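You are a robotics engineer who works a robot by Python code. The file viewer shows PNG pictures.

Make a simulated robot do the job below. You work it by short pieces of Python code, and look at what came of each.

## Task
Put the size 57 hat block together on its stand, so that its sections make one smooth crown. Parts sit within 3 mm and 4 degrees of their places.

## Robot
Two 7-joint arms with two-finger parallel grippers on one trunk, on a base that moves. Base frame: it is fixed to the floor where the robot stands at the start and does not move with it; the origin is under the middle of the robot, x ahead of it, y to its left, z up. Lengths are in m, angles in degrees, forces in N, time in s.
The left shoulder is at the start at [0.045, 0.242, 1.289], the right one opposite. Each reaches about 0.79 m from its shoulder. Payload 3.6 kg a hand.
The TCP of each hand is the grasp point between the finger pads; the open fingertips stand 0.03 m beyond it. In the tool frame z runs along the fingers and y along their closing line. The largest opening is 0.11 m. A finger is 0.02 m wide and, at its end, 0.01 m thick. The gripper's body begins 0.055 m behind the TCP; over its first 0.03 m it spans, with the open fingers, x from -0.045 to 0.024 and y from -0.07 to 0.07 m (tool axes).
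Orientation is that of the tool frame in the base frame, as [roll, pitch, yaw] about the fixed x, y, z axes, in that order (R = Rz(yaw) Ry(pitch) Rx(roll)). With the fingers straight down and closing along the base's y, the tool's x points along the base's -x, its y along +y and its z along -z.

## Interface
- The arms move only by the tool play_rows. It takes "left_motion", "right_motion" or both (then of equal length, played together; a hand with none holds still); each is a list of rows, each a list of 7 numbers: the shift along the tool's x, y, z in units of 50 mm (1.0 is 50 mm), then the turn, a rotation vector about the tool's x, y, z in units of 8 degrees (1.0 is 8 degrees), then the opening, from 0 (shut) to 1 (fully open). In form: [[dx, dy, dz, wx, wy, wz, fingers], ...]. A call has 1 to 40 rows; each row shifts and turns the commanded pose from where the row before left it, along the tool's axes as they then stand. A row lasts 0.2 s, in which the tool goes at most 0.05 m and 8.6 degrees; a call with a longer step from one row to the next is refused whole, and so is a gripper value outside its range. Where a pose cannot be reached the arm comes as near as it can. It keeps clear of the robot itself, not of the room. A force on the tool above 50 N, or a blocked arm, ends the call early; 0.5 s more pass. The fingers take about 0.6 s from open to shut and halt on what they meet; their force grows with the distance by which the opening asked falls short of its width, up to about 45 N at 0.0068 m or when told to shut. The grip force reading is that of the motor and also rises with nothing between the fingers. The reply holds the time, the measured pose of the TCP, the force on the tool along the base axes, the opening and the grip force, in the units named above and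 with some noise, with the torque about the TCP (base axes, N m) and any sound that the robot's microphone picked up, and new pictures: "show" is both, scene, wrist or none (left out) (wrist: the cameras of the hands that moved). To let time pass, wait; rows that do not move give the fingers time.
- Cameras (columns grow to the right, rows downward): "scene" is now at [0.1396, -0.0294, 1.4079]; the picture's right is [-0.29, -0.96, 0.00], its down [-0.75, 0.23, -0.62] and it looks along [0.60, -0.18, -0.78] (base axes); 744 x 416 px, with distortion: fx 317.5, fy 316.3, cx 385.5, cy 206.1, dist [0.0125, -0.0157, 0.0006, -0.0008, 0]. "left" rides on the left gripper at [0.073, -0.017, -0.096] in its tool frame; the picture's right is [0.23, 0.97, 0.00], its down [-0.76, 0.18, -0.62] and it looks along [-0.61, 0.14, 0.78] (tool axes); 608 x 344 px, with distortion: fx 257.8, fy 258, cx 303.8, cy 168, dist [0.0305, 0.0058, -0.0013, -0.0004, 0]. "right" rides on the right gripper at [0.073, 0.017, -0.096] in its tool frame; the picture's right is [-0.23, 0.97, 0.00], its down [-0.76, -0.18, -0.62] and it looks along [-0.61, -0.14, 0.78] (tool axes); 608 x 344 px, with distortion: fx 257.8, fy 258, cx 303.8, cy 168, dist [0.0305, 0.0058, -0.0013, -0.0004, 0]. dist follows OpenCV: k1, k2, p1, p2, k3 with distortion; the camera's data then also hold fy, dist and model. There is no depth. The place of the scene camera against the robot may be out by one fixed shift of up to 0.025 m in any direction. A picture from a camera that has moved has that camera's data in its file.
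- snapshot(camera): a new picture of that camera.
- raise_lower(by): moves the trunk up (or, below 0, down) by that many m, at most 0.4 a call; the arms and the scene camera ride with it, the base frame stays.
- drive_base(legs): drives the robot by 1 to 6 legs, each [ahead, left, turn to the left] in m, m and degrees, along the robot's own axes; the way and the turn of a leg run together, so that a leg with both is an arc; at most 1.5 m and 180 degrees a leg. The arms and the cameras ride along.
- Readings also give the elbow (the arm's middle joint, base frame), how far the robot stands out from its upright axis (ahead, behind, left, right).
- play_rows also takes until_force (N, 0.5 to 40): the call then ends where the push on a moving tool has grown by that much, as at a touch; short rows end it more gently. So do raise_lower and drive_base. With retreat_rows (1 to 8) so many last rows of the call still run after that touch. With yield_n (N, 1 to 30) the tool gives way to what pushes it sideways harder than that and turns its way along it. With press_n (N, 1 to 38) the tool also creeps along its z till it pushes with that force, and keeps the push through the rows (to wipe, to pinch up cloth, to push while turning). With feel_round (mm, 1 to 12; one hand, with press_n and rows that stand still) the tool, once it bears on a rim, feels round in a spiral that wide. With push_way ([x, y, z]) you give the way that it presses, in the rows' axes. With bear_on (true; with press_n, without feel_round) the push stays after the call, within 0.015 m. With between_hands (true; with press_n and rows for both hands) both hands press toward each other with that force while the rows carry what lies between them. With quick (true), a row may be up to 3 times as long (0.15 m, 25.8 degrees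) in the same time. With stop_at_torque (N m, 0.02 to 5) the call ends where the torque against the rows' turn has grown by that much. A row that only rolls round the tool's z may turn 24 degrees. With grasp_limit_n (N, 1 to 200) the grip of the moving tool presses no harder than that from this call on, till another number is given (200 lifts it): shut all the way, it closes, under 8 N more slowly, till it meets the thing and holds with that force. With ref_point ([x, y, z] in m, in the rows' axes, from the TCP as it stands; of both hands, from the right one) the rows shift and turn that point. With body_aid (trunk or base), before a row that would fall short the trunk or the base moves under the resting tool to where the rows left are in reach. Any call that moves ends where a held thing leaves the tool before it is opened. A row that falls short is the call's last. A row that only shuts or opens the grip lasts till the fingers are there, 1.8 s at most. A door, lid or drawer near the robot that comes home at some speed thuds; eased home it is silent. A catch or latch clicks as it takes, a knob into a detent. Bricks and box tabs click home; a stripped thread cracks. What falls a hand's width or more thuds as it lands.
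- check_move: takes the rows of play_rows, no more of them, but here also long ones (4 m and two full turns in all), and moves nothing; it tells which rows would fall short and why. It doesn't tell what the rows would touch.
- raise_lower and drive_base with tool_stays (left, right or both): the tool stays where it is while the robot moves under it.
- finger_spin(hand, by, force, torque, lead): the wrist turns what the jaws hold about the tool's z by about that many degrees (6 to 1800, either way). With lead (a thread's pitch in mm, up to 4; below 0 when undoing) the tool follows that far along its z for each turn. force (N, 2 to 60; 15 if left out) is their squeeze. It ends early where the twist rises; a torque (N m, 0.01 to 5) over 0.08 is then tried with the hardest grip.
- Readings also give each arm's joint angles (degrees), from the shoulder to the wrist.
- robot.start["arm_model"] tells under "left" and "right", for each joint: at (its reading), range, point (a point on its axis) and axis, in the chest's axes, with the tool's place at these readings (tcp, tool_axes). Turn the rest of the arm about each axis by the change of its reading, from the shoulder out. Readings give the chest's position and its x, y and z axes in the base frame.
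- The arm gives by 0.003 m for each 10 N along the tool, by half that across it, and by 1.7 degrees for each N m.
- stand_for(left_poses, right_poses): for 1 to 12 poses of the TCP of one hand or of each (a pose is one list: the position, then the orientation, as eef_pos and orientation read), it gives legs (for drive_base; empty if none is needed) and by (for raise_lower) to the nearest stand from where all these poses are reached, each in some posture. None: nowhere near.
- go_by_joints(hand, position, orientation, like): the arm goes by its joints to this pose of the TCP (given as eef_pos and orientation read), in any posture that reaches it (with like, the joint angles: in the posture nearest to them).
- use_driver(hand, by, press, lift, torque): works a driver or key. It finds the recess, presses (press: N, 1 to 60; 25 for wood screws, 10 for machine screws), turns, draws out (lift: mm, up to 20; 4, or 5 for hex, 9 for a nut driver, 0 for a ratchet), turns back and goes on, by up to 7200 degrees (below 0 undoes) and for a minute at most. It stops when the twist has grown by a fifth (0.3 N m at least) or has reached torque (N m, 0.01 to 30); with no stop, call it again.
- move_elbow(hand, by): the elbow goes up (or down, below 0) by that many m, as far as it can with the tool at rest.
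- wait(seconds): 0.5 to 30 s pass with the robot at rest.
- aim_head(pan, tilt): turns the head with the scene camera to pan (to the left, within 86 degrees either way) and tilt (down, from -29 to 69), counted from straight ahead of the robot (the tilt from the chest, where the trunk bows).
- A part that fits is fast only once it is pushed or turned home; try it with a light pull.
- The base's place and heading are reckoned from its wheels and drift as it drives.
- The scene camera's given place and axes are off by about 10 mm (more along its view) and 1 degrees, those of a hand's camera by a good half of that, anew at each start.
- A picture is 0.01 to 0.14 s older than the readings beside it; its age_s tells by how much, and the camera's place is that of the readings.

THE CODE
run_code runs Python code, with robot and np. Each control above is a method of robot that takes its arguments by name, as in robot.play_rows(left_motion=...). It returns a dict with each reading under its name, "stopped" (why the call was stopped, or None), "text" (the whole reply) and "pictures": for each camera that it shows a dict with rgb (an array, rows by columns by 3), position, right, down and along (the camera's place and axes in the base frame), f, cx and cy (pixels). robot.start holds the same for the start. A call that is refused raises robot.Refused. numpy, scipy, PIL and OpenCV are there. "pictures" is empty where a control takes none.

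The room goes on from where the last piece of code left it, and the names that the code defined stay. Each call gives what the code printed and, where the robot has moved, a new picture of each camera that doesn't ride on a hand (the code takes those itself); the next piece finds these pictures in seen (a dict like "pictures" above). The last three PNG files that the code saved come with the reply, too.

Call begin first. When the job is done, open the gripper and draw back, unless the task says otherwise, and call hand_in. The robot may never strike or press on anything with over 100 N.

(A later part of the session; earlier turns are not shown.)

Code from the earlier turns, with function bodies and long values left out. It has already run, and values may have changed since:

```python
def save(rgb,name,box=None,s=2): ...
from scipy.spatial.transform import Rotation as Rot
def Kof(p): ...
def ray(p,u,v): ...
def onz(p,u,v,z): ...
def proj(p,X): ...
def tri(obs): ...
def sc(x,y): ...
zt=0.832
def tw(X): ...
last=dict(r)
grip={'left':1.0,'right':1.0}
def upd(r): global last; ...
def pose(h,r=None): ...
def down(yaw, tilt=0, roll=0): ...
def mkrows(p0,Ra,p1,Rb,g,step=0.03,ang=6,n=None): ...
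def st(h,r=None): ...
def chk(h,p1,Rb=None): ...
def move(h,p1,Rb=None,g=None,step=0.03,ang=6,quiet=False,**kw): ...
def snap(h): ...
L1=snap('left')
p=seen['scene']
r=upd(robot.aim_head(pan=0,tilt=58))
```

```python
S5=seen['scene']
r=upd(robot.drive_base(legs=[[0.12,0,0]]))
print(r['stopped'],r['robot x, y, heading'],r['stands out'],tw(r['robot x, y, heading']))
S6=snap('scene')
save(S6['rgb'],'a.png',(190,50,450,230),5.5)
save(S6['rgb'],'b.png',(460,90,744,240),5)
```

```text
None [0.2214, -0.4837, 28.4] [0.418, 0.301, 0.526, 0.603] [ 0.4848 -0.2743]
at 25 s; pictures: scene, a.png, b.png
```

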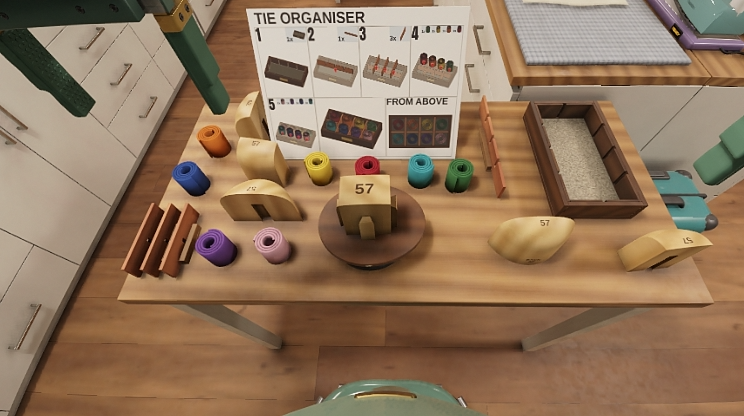

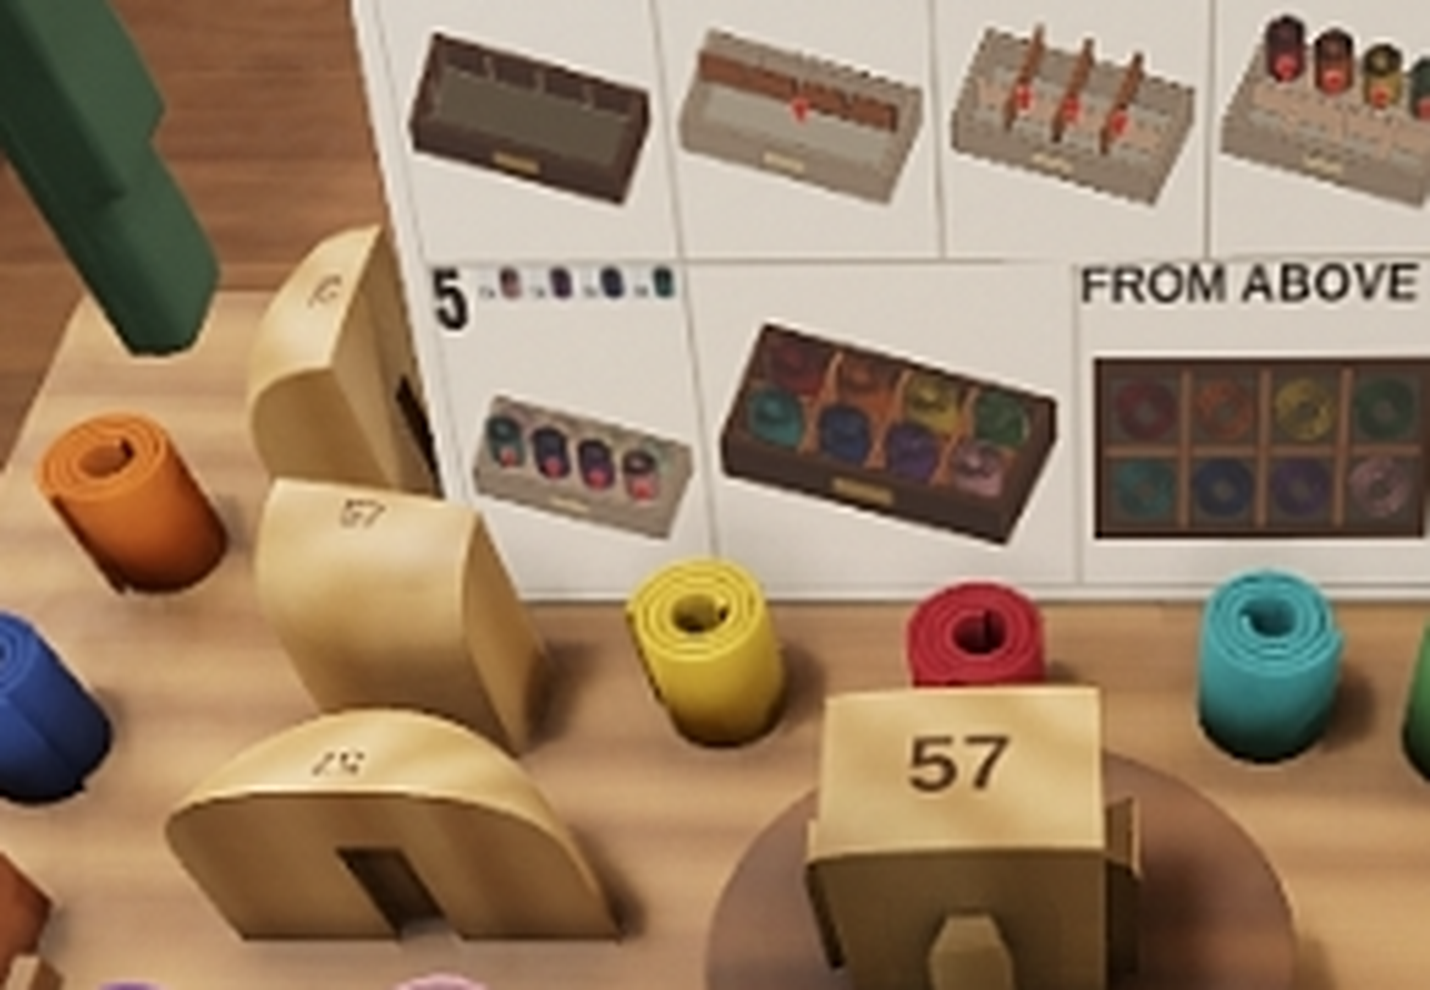

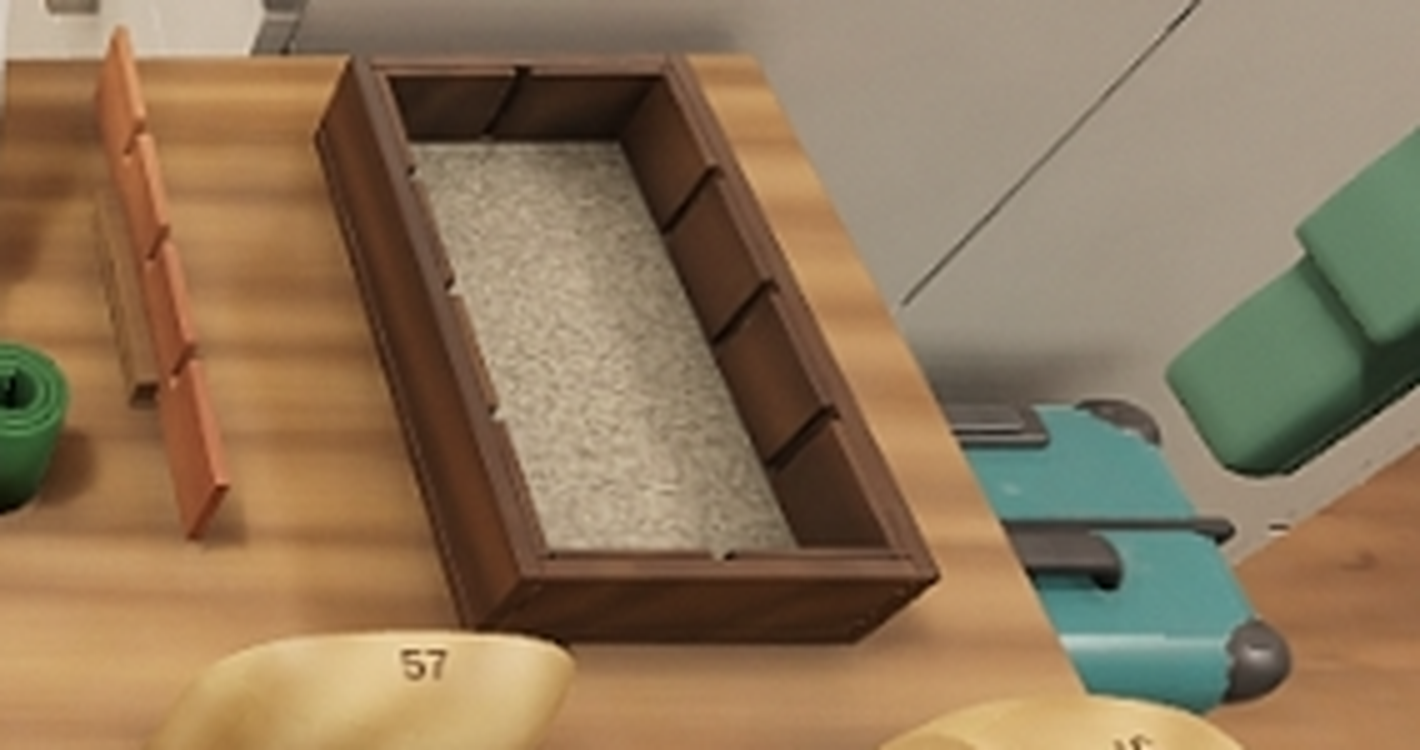

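```python
TO=np.array([0.2214,-0.4837,0]);TR=Rot.from_euler('z',28.4,degrees=True)
def toT(X): return TR.inv().apply(np.array(X,float)-TO)
def fromT(X): return TR.apply(np.array(X,float))+TO
def pose(h,r=None):
    r=r or last
    return toT(r[h+'_eef_pos']),TR.inv()*Rot.from_euler('xyz',r[h+'_orientation'],degrees=True)
def force(h,r=None):
    r=r or last
    return TR.inv().apply(r[h+'_contact_force']),TR.inv().apply(r[h+'_moment'])
def ytr(R):
    # inverse of down(): yaw, tilt, roll
    a=(R*Rot.from_euler('y',180,degrees=True).inv()).as_euler('ZYX',degrees=True)
    return np.array([a[0],-a[1],a[2]])
def st(h,r=None):
    r=r or last
    p,R=pose(h,r);F,M=force(h,r)
    print(h,'t',r['time'],'pos',p.round(4),'ytr',ytr(R).round(1),'F',F.round(1),'M',M.round(2),'w',r[h+'_width'],'gf',r[h+'_finger_force'],'stop',r['stopped'])
def picT(p):
    q=dict(p);q['position']=toT(p['position'])
    for k in('right','down','along'): q[k]=TR.inv().apply(np.array(p[k],float))
    return q
def snap(h):
    p=picT(robot.snapshot(camera=h)['pictures'][h])
    p['state']={k:v for k,v in last.items() if k not in('pictures','text')}
    p['cam']=h
    return p
S6=snap('scene')
save(S6['rgb'],'a.png',(470,190,730,290),5.5)
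save(S6['rgb'],'b.png',(300,160,440,280),8)
st('left');st('right')
for n,uv in dict(FL=(118,300),FR=(713,304),C1=(234,220),C2=(302,220),B2=(285,186),B3=(290,171),D1=(488,241),Df=(530,263),E1=(628,271),stand=(372,250),cardL=(284,159),cardR=(452,159)).items(): print(n,onz(S6,*uv,zt))
for n,uv in dict(k1=(340,176),k2=(389,175),k3=(390,204),k4=(337,205)).items(): print(n,onz(S6,*uv,0.985))
```

```text
left t 24.6 pos [0.3573 0.1985 1.2191] ytr [ 0.3 -0.1 -0. ] F [ 1.   0.1 -0.5] M [ 0.   -0.01  0.01] w 0.1099 gf 0.1 stop None
right t 24.6 pos [ 0.2842 -0.2959  1.2172] ytr [ 0.4 -0.1  0. ] F [ 0.5 -0.4 -0.6] M [ 0.04  0.   -0.02] w 0.1099 gf 0.0 stop None
FL [0.2853 0.4748 0.832 ]
FR [ 0.2828 -0.5819  0.832 ]
C1 [0.4495 0.3111 0.832 ]
C2 [0.4502 0.1725 0.832 ]
B2 [0.5356 0.2221 0.832 ]
B3 [0.5774 0.218  0.832 ]
D1 [ 0.4048 -0.2004  0.832 ]
Df [ 0.3593 -0.2721  0.832 ]
E1 [ 0.3445 -0.4515  0.832 ]
stand [0.3841 0.0274 0.832 ]
cardL [0.6126 0.2377 0.832 ]
cardR [ 0.6151 -0.1517  0.832 ]
k1 [0.447  0.0759 0.985 ]
k2 [ 0.4496 -0.0041  0.985 ]
k3 [ 0.3932 -0.0056  0.985 ]
k4 [0.3909 0.076  0.985 ]
at 25 s; pictures: a.png, b.png
```

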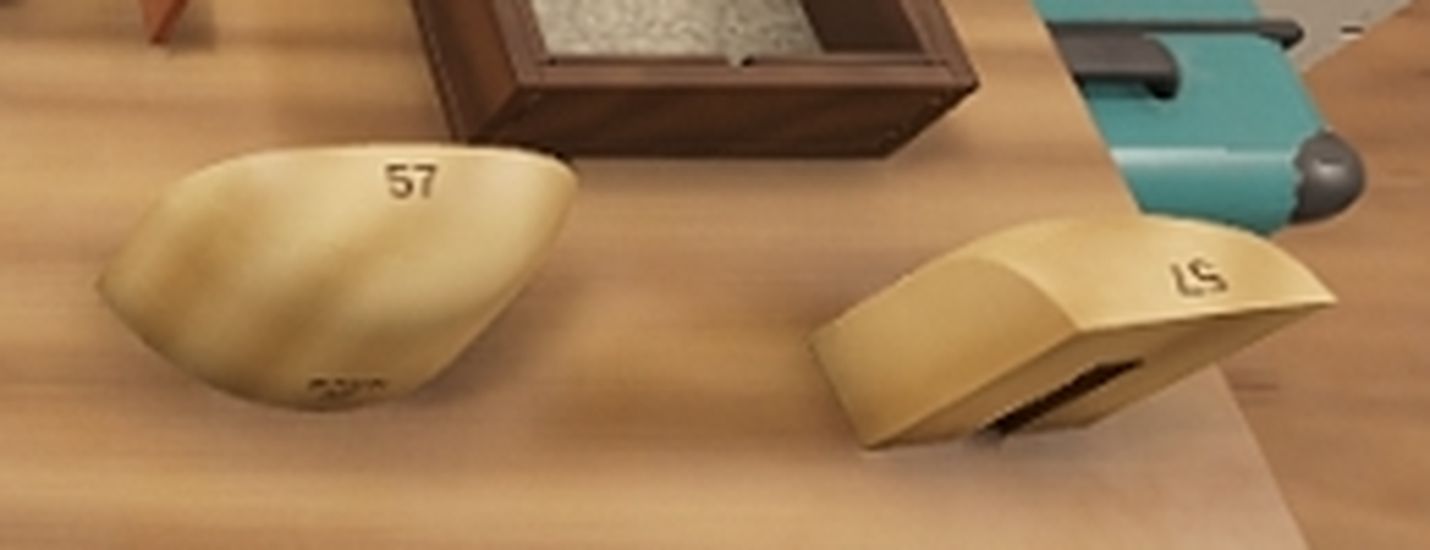

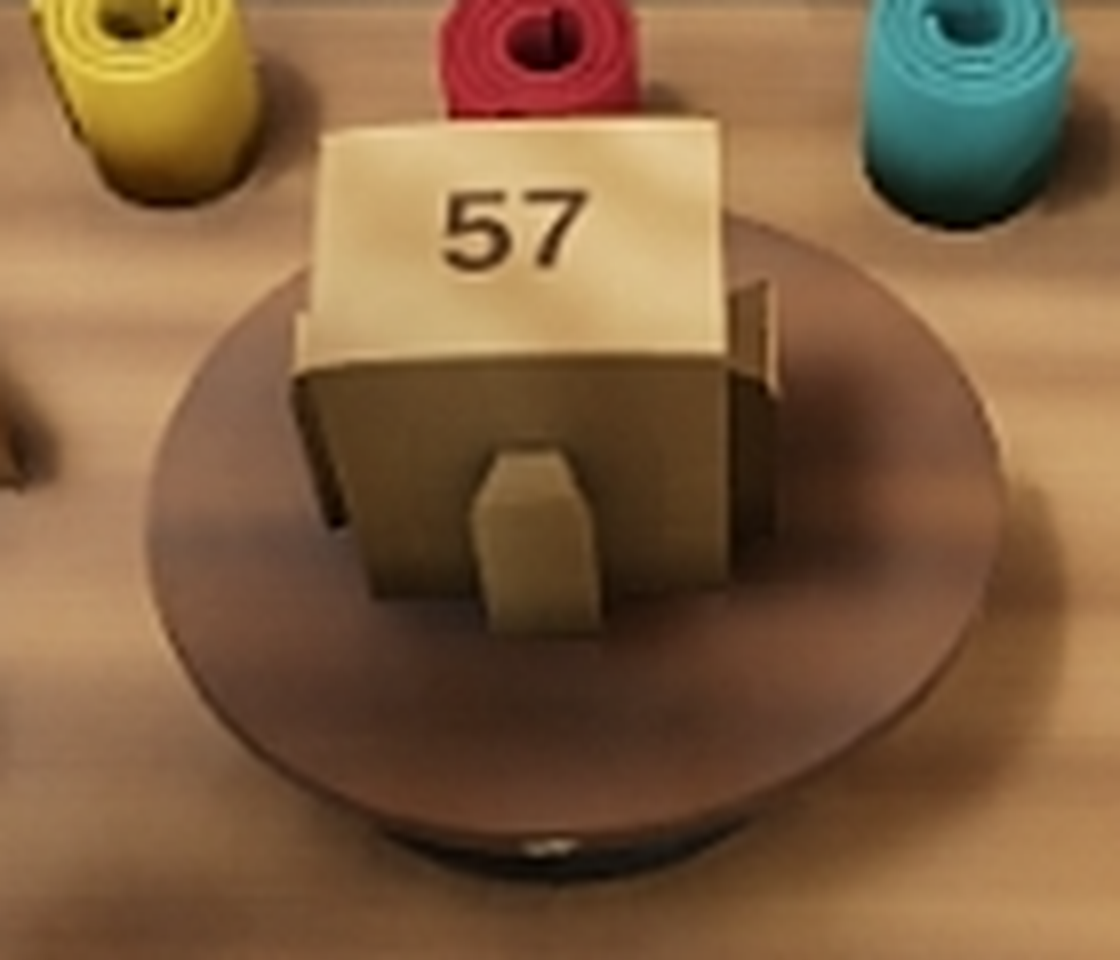

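```python
CAMP={'left':np.array([0.073,-0.017,-0.096]),'right':np.array([0.073,0.017,-0.096])}
def viewpose(h,target,dist,yaw,tilt,off=27):
    R=down(yaw,tilt)
    d=np.array([-np.sin(np.radians(off)),-CAMP[h][1]/dist,np.cos(np.radians(off))]);d/=np.linalg.norm(d)
    return np.array(target)-R.apply(d*dist)-R.apply(CAMP[h]),R
for a in [([0.385,-0.265,0.87],0.2,0,25),([0.385,-0.265,0.87],0.2,0,35),([0.37,-0.49,0.88],0.2,0,20),([0.36,0.03,0.9],0.22,30,25)]:
    p,R=viewpose('right',*a);print(p,chk('right',p,R))
```

```text
[ 0.3347 -0.2651  0.9365] right hand would fall short: row 3, 4, 5, 6, 7, 8 (row 3: joint 4 at its end (1 is at the shoulder); short by 0.036 m and 3.0 degrees; another posture of the arm reaches the last pose; with body_aid the robot looks for a place from which the rows are in reach)
[ 0.3239 -0.2651  0.9268] right hand would fall short: row 2, 3, 4, 5, 6, 7, 8 (row 2: joint 4 at its end (1 is at the shoulder); short by 0.023 m and 3.0 degrees; another posture of the arm reaches the last pose; with body_aid the robot looks for a place from which the rows are in reach)
[ 0.3257 -0.4901  0.9507] every row is in reach
[ 0.3028 -0.0031  0.9789] right hand would fall short: row 2, 3, 4, 5, 6, 7, 8 (row 2: joint 4 at its end (1 is at the shoulder); short by 0.01 m and 1.0 degrees; another posture of the arm reaches the last pose; with body_aid the robot looks for a place from which the rows are in reach)
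at 25 s; pictures: scene
```

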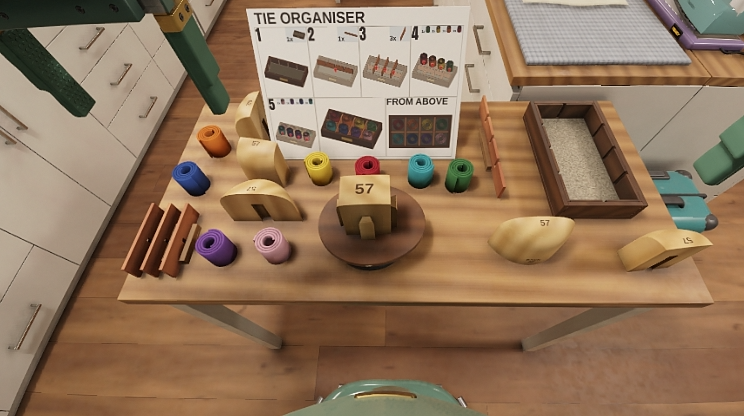

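```python
pics={}
p,R=viewpose('right',[0.37,-0.49,0.88],0.22,0,20);print(p)
move('right',[0.33,-0.42,1.1],down(0,10))
move('right',p,R)
pics['E1']=snap('right');save(pics['E1']['rgb'],'a.png',(130,0,480,230),4)
p,R=viewpose('right',[0.375,-0.265,0.87],0.22,0,30);print(p,chk('right',p,R))
```

```text
[ 0.311  -0.4901  0.9644]
right t 26.3 pos [ 0.3286 -0.4212  1.1018] ytr [ 0.1  9.8 -0.1] F [0.2 0.4 0. ] M [0.01 0.   0.01] w 0.1099 gf 0.0 stop None
right t 28.0 pos [ 0.3112 -0.4878  0.9624] ytr [ 0.  20.1  0.2] F [-0.2  0.3 -0.1] M [ 0.02 -0.01  0.02] w 0.1099 gf 0.0 stop None
[ 0.3023 -0.2651  0.9428] every row is in reach
at 28 s; pictures: scene, a.png
```

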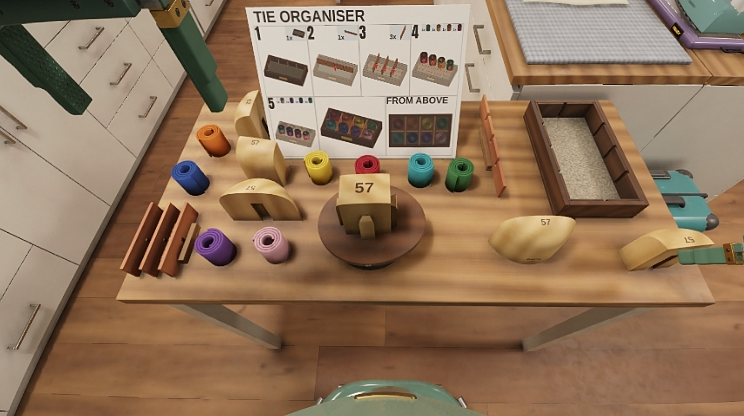

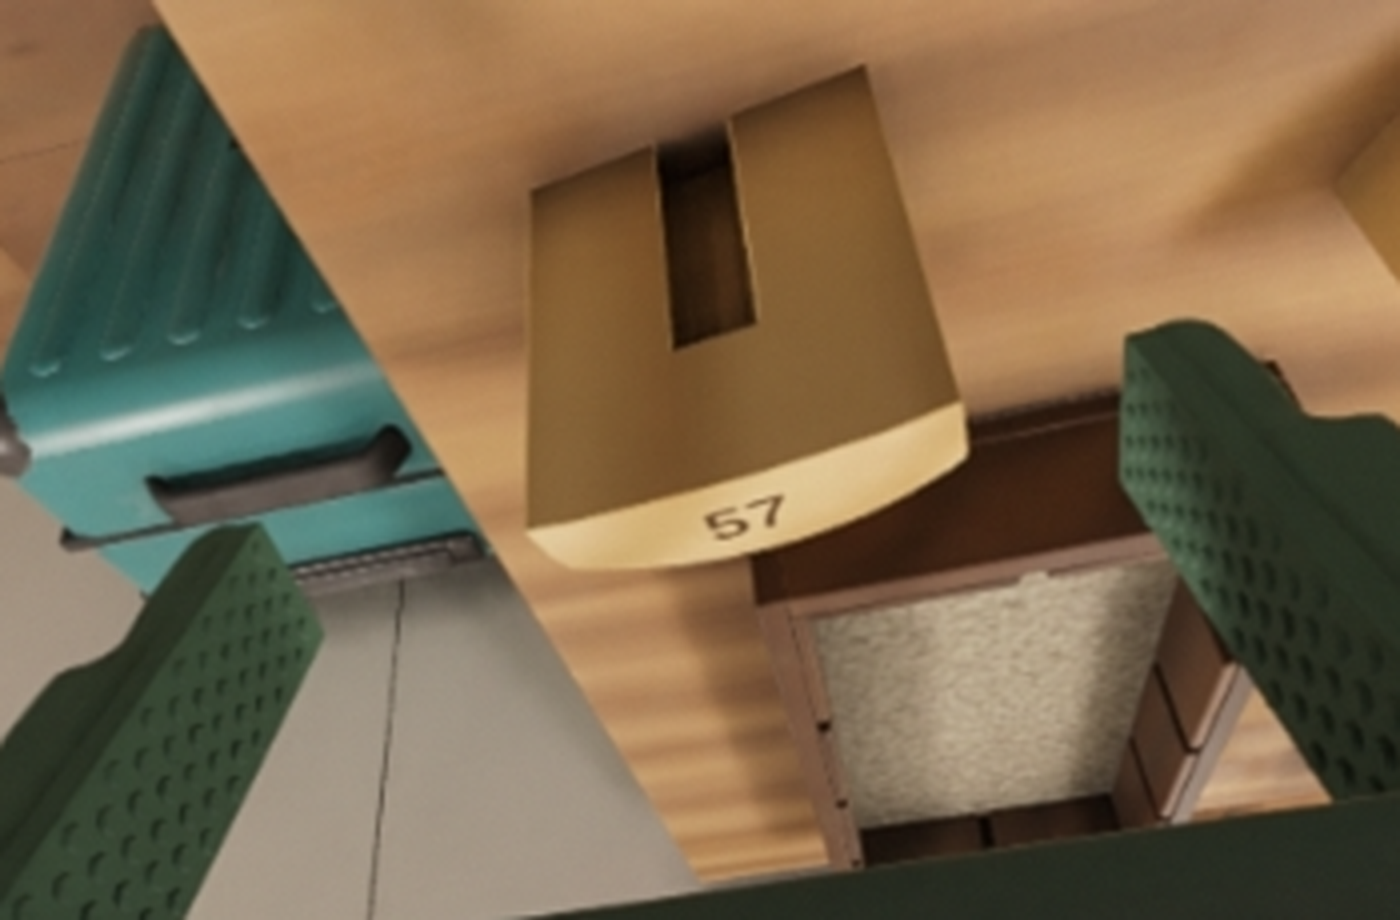

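```python
move('right',[0.33,-0.44,1.03],down(-25,10))
pics['E2']=snap('right');save(pics['E2']['rgb'],'a.png',(130,0,480,230),4)
move('right',[0.30,-0.27,1.0],down(0,25))
move('right',[0.30,-0.265,0.945],down(0,30))
pics['D1']=snap('right');save(pics['D1']['rgb'],'b.png',(130,0,480,230),4)
```

```text
right t 29.4 pos [ 0.3317 -0.4408  1.0319] ytr [-25.1  10.4  -0.1] F [ 1.  -0.5 -0.4] M [ 0.01  0.03 -0.02] w 0.1099 gf 0.1 stop None
right t 30.7 pos [ 0.3111 -0.3315  1.0107] ytr [-9.3 19.5  0.8] F [ 0.3 -0.7  1.5] M [-0.01  0.03  0.02] w 0.1099 gf 0.1 stop None
right t 31.3 pos [ 0.3126 -0.3259  1.    ] ytr [-8.5 20.5  0.9] F [-0.1  0.4 -0.4] M [0.01 0.02 0.01] w 0.1099 gf 0.0 stop None
at 31 s; pictures: scene, a.png, b.png
```

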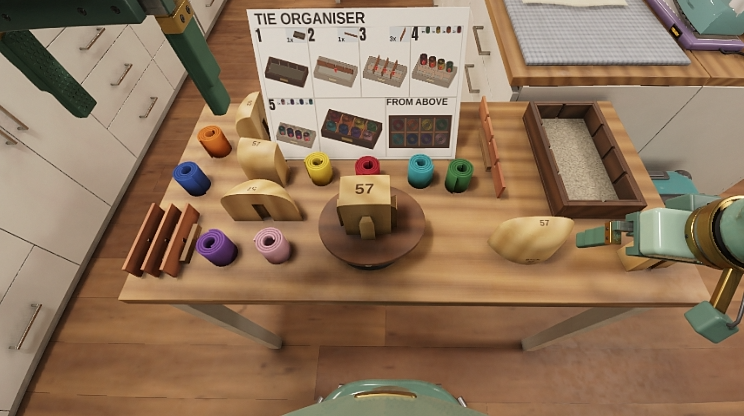

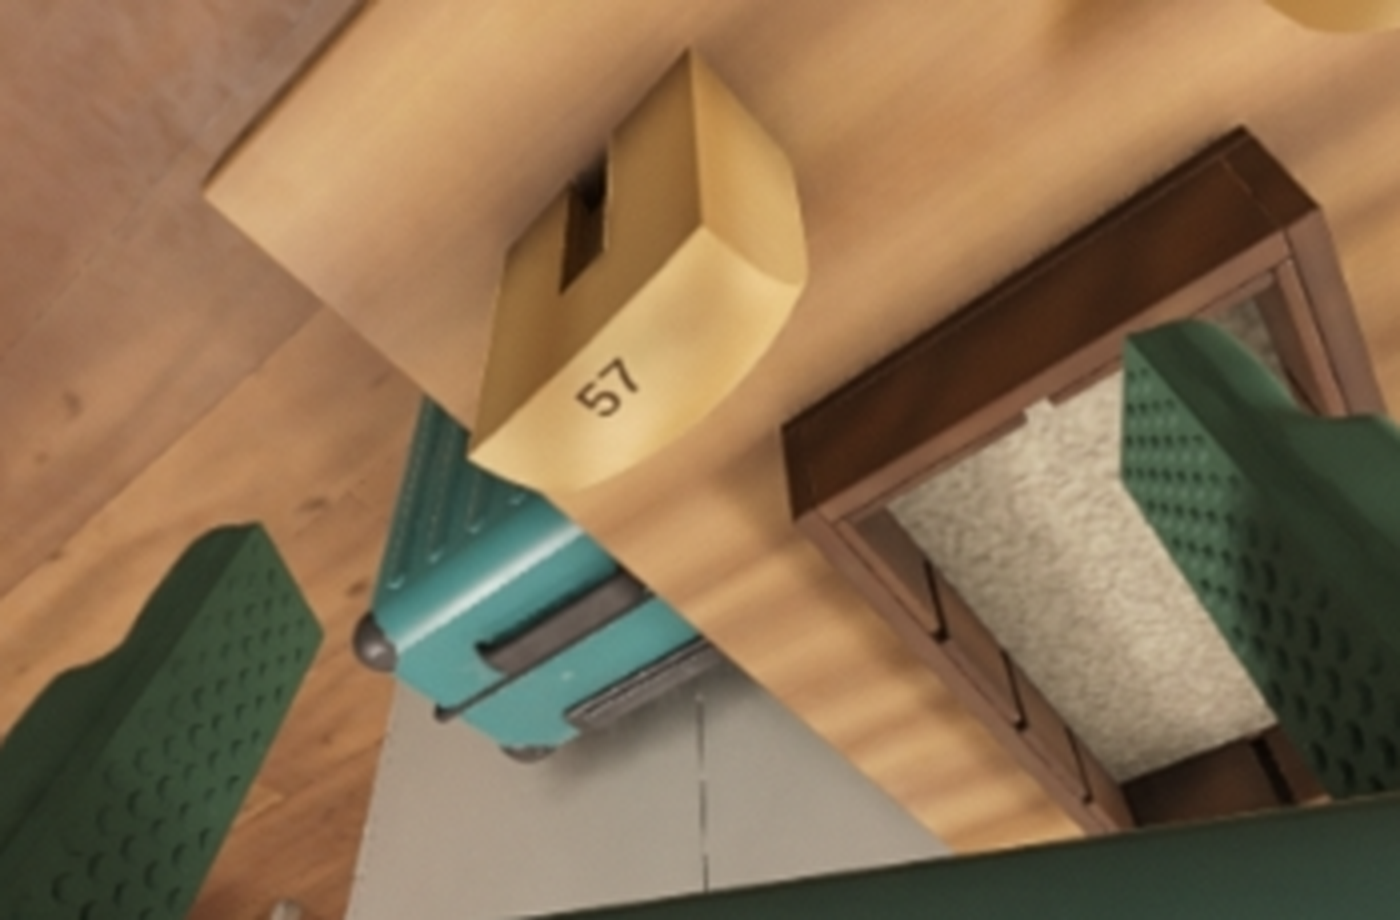

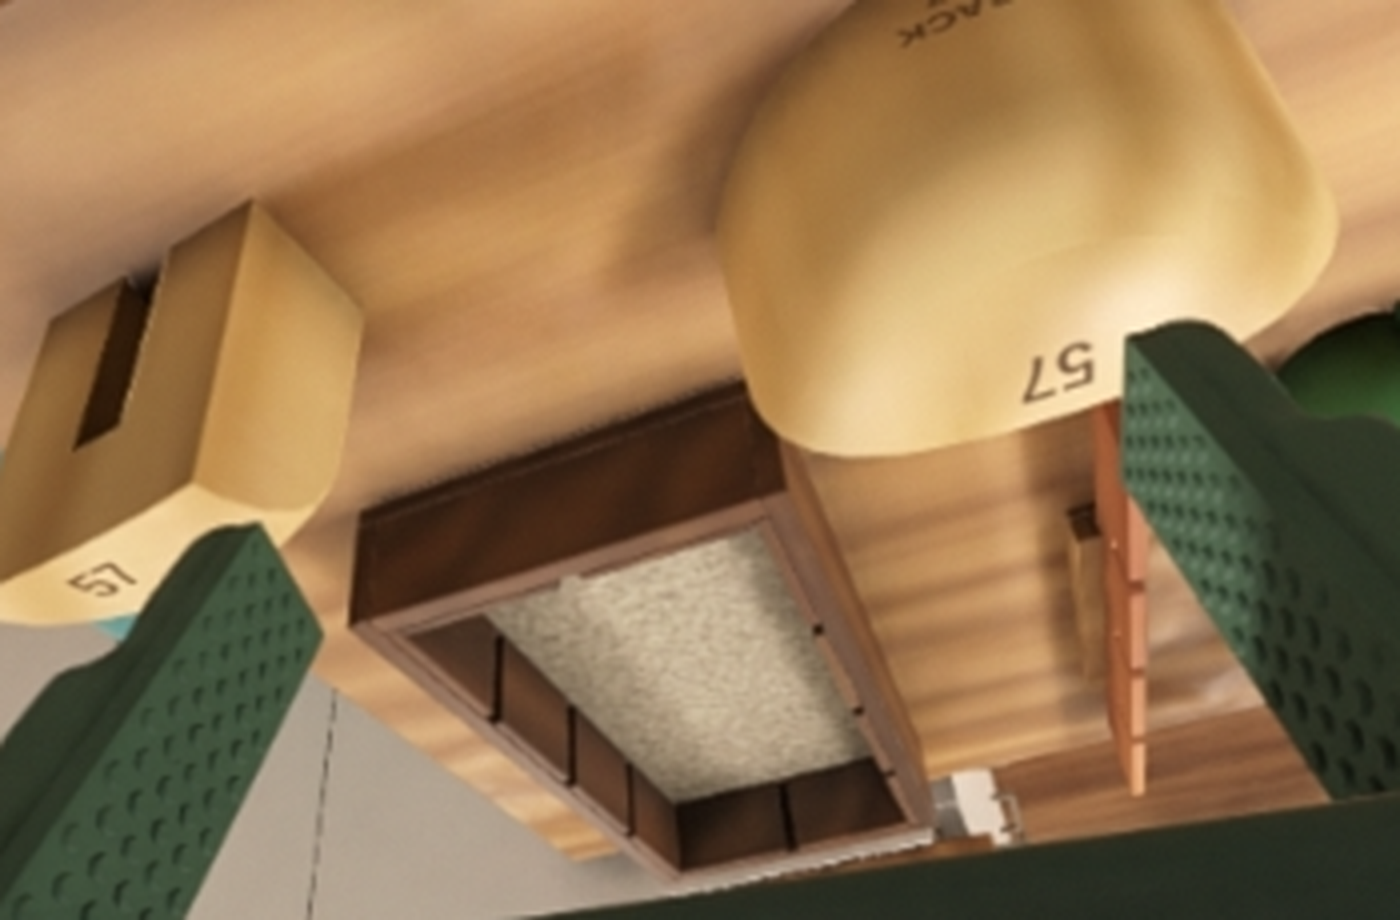

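```python
print(last['text'])
for a in [([0.34,0.03,0.88],0.24,45,20),([0.42,-0.05,0.88],0.24,80,25),([0.42,-0.05,0.88],0.24,60,25),([0.36,0.03,0.88],0.24,20,10)]:
    p,R=viewpose('right',*a);print(p,chk('right',p,R))
```

```text
time: 31.3
left_eef_pos: [0.4404, -0.1397, 1.22]
left_orientation: [-180.0, 0.0, -151.3]
left_contact_force: [0.6, -0.4, -0.6]
left_moment: [0.03, 0.0, -0.01]
left_width: 0.1099
left_finger_force: 0.0
left_joint angles: [115.8, 50.5, -91.5, 122.7, 149.4, -117.2, 112.4]
left_elbow: [0.2172, 0.0392, 1.3738]
right_eef_pos: [0.6514, -0.6217, 1.0]
right_orientation: [179.1, 20.5, -160.1]
right_contact_force: [-0.3, 0.3, -0.4]
right_moment: [0.0, 0.02, 0.01]
right_width: 0.1099
right_finger_force: 0.0
right_joint angles: [66.3, 84.8, -91.7, 143.6, 67.2, -81.2, 100.4]
right_elbow: [0.5682, -0.9228, 1.2646]
right hand out of reach, approached as far as the arm can: row 1 (row 1: joint 4 at its end (1 is at the shoulder); short by 0.012 m and 2.0 degrees)
right joints allow a turn about the tool's z of: [70.0, -270.0]
trunk travel left (down, up): [-0.405, 0.358]
robot x, y, heading: [0.2213, -0.4838, 28.4]
stands out: [0.417, 0.301, 0.526, 0.614]
chest position: [0.2401, -0.4744, 1.2938]
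chest axes: [[0.8749, 0.4794, -0.0693], [-0.4805, 0.877, 0.0001], [0.0608, 0.0332, 0.9976]]
head pan, tilt: [0.0, 58.0]
[ 0.2879 -0.0221  0.978 ] right hand would fall short: row 1, 2 (row 1: joint 4 at its end (1 is at the shoulder); short by 0.03 m and 5.0 degrees; another posture of the arm reaches the last pose; with body_aid the robot looks for a place from which the rows are in reach)
[ 0.4058 -0.1307  0.9712] every row is in reach
[ 0.3791 -0.121   0.9712] every row is in reach
[0.3078 0.011  0.9893] right hand would fall short: row 1, 2 (row 1: joint 4 at its end (1 is at the shoulder); short by 0.029 m and 2.0 degrees; another posture of the arm reaches the last pose; with body_aid the robot looks for a place from which the rows are in reach)
at 31 s; pictures: scene
```

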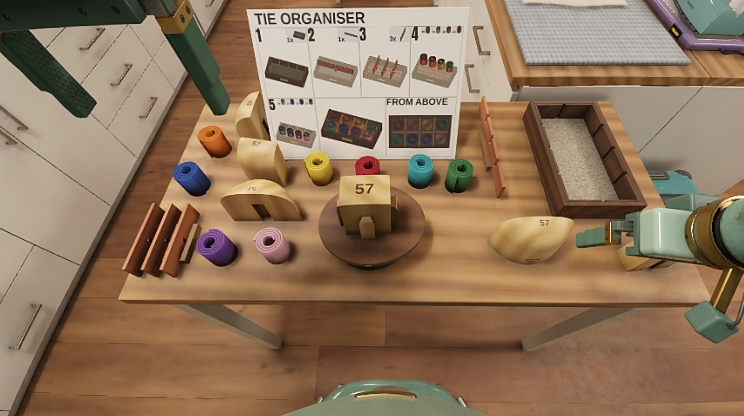

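```python
move('right',[0.38,-0.28,1.06],down(10,15))
move('right',[0.39,-0.16,1.04],down(60,20))
p,R=viewpose('right',[0.42,-0.045,0.885],0.25,85,25);print(p)
move('right',p,R)
pics['K1']=snap('right');save(pics['K1']['rgb'],'a.png',(130,0,480,230),4)
p,R=viewpose('right',[0.39,-0.02,0.885],0.25,45,25);print(p,chk('right',p,R))
move('right',p,R)
pics['K2']=snap('right');save(pics['K2']['rgb'],'b.png',(130,0,480,230),4)
```

```text
right t 32.6 pos [ 0.3792 -0.2782  1.0597] ytr [10.4 14.9 -0. ] F [0.9 0.2 0.5] M [-0.03  0.01 -0.03] w 0.1099 gf 0.1 stop None
right t 34.9 pos [ 0.3906 -0.1597  1.0415] ytr [59.9 20.  -0.4] F [-0.3  0.3  0. ] M [-0.02 -0.02  0.03] w 0.1099 gf 0.0 stop None
[ 0.4122 -0.1345  0.9824]
right t 36.4 pos [ 0.4132 -0.1359  0.9811] ytr [85.3 25.2  0. ] F [ 0.4  0.1 -0.5] M [-0.   -0.01 -0.03] w 0.1099 gf 0.1 stop None
[ 0.3265 -0.0835  0.9824] every row is in reach
right t 38.2 pos [ 0.3268 -0.0813  0.9837] ytr [44.9 25.   0.1] F [-0.   0.1 -0.3] M [ 0.01 -0.02  0.  ] w 0.1099 gf 0.1 stop None
at 38 s; pictures: scene, a.png, b.png
```

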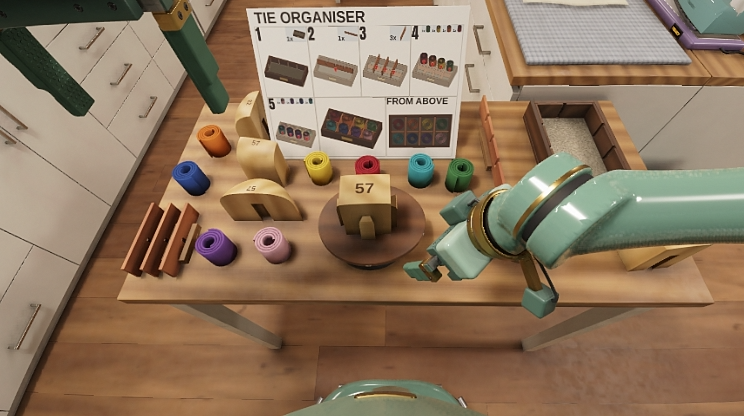

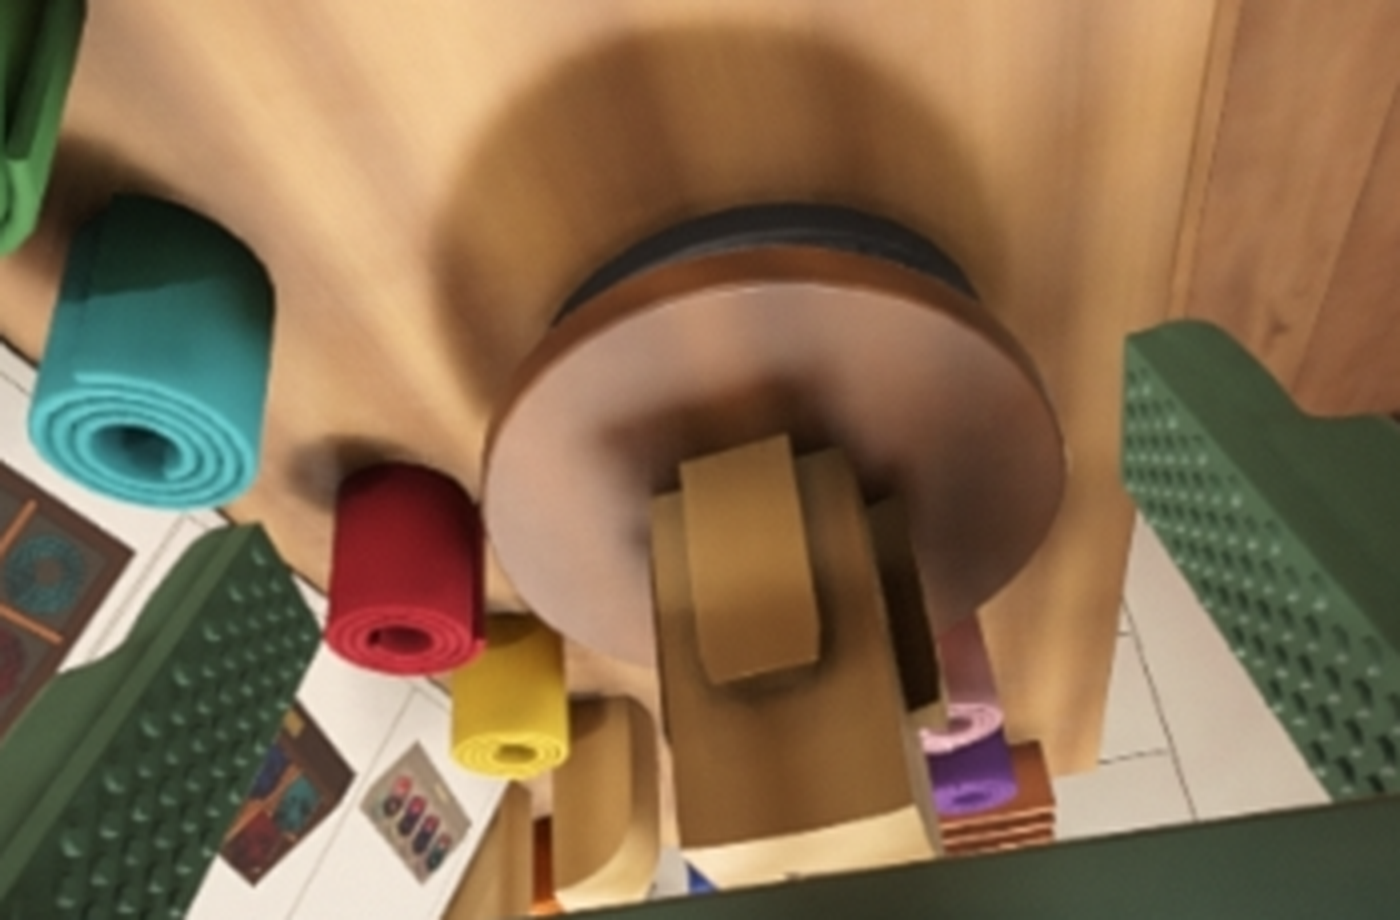

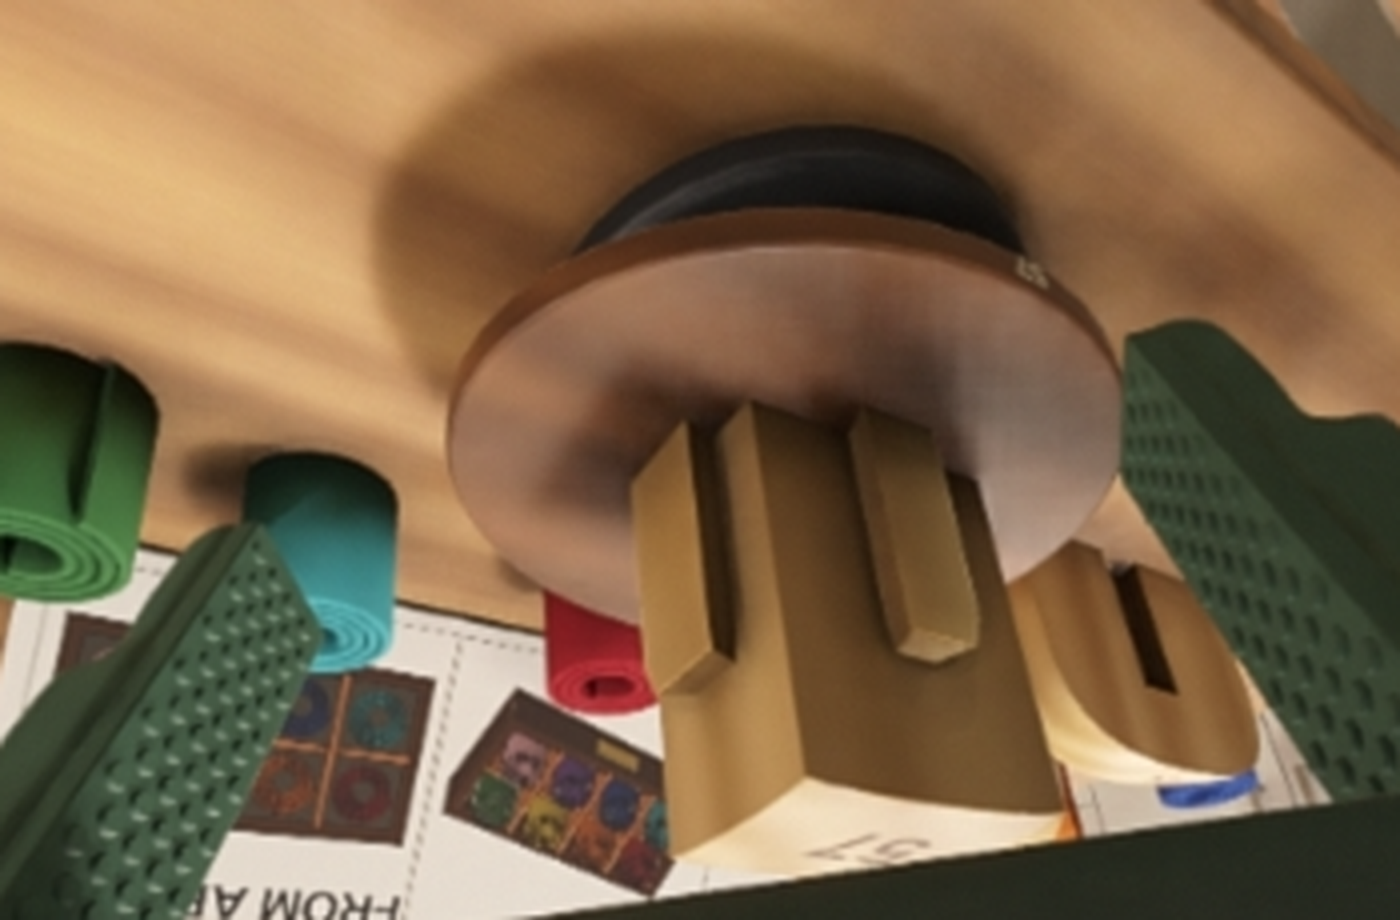

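```python
KC=np.array([0.42,0.035,0.935])
def look(h,name,target,dist,yaw,tilt,off=27,fn=None,via=None):
    p,R=viewpose(h,target,dist,yaw,tilt,off)
    t=chk(h,p,R)
    if 'every row' not in t: print(name,p,t);return False
    move(h,p,R)
    robot.wait(seconds=0.5) if False else None
    upd(robot.play_rows(**{h+'_motion':[[0,0,0,0,0,0,grip[h]]]*2}))
    pics[name]=snap(h)
    if fn: save(pics[name]['rgb'],fn,(130,0,480,230),4)
    return True
for a in [(0.22,10,5),(0.22,90,-5),(0.22,135,10),(0.22,-35,5)]:
    print(viewpose('right',KC,*a)[0])
move('right',[0.34,-0.06,1.05],down(40,15))
look('right','K3',KC,0.22,10,8,fn='a.png')
look('right','K4',KC,0.22,90,-5,fn='b.png')
look('right','K5',KC,0.22,140,12,fn='c.png')
```

```text
[0.3854 0.0288 1.0317]
[0.4201 0.0172 1.0364]
[0.4508 0.0043 1.0283]
[0.3912 0.0551 1.0317]
right t 39.2 pos [ 0.34   -0.0603  1.0506] ytr [39.7 15.  -0. ] F [-0.1  0.   0.3] M [-0.01  0.    0.01] w 0.1099 gf 0.1 stop None
right t 40.9 pos [0.381  0.029  1.0286] ytr [10.   8.  -0.4] F [-0.8  0.3 -0.6] M [ 0.01 -0.   -0.02] w 0.1099 gf 0.0 stop None
right t 44.7 pos [0.4198 0.0163 1.0369] ytr [90.  -4.8  0.3] F [ 0.4  0.  -0.6] M [-0.03 -0.01 -0.01] w 0.1099 gf 0.1 stop None
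right t 47.5 pos [0.4552 0.005  1.026 ] ytr [140.1  11.9   0.2] F [-0.2  1.  -0.7] M [-0.02  0.01 -0.01] w 0.1099 gf 0.1 stop None
at 48 s; pictures: scene, a.png, b.png, c.png
```

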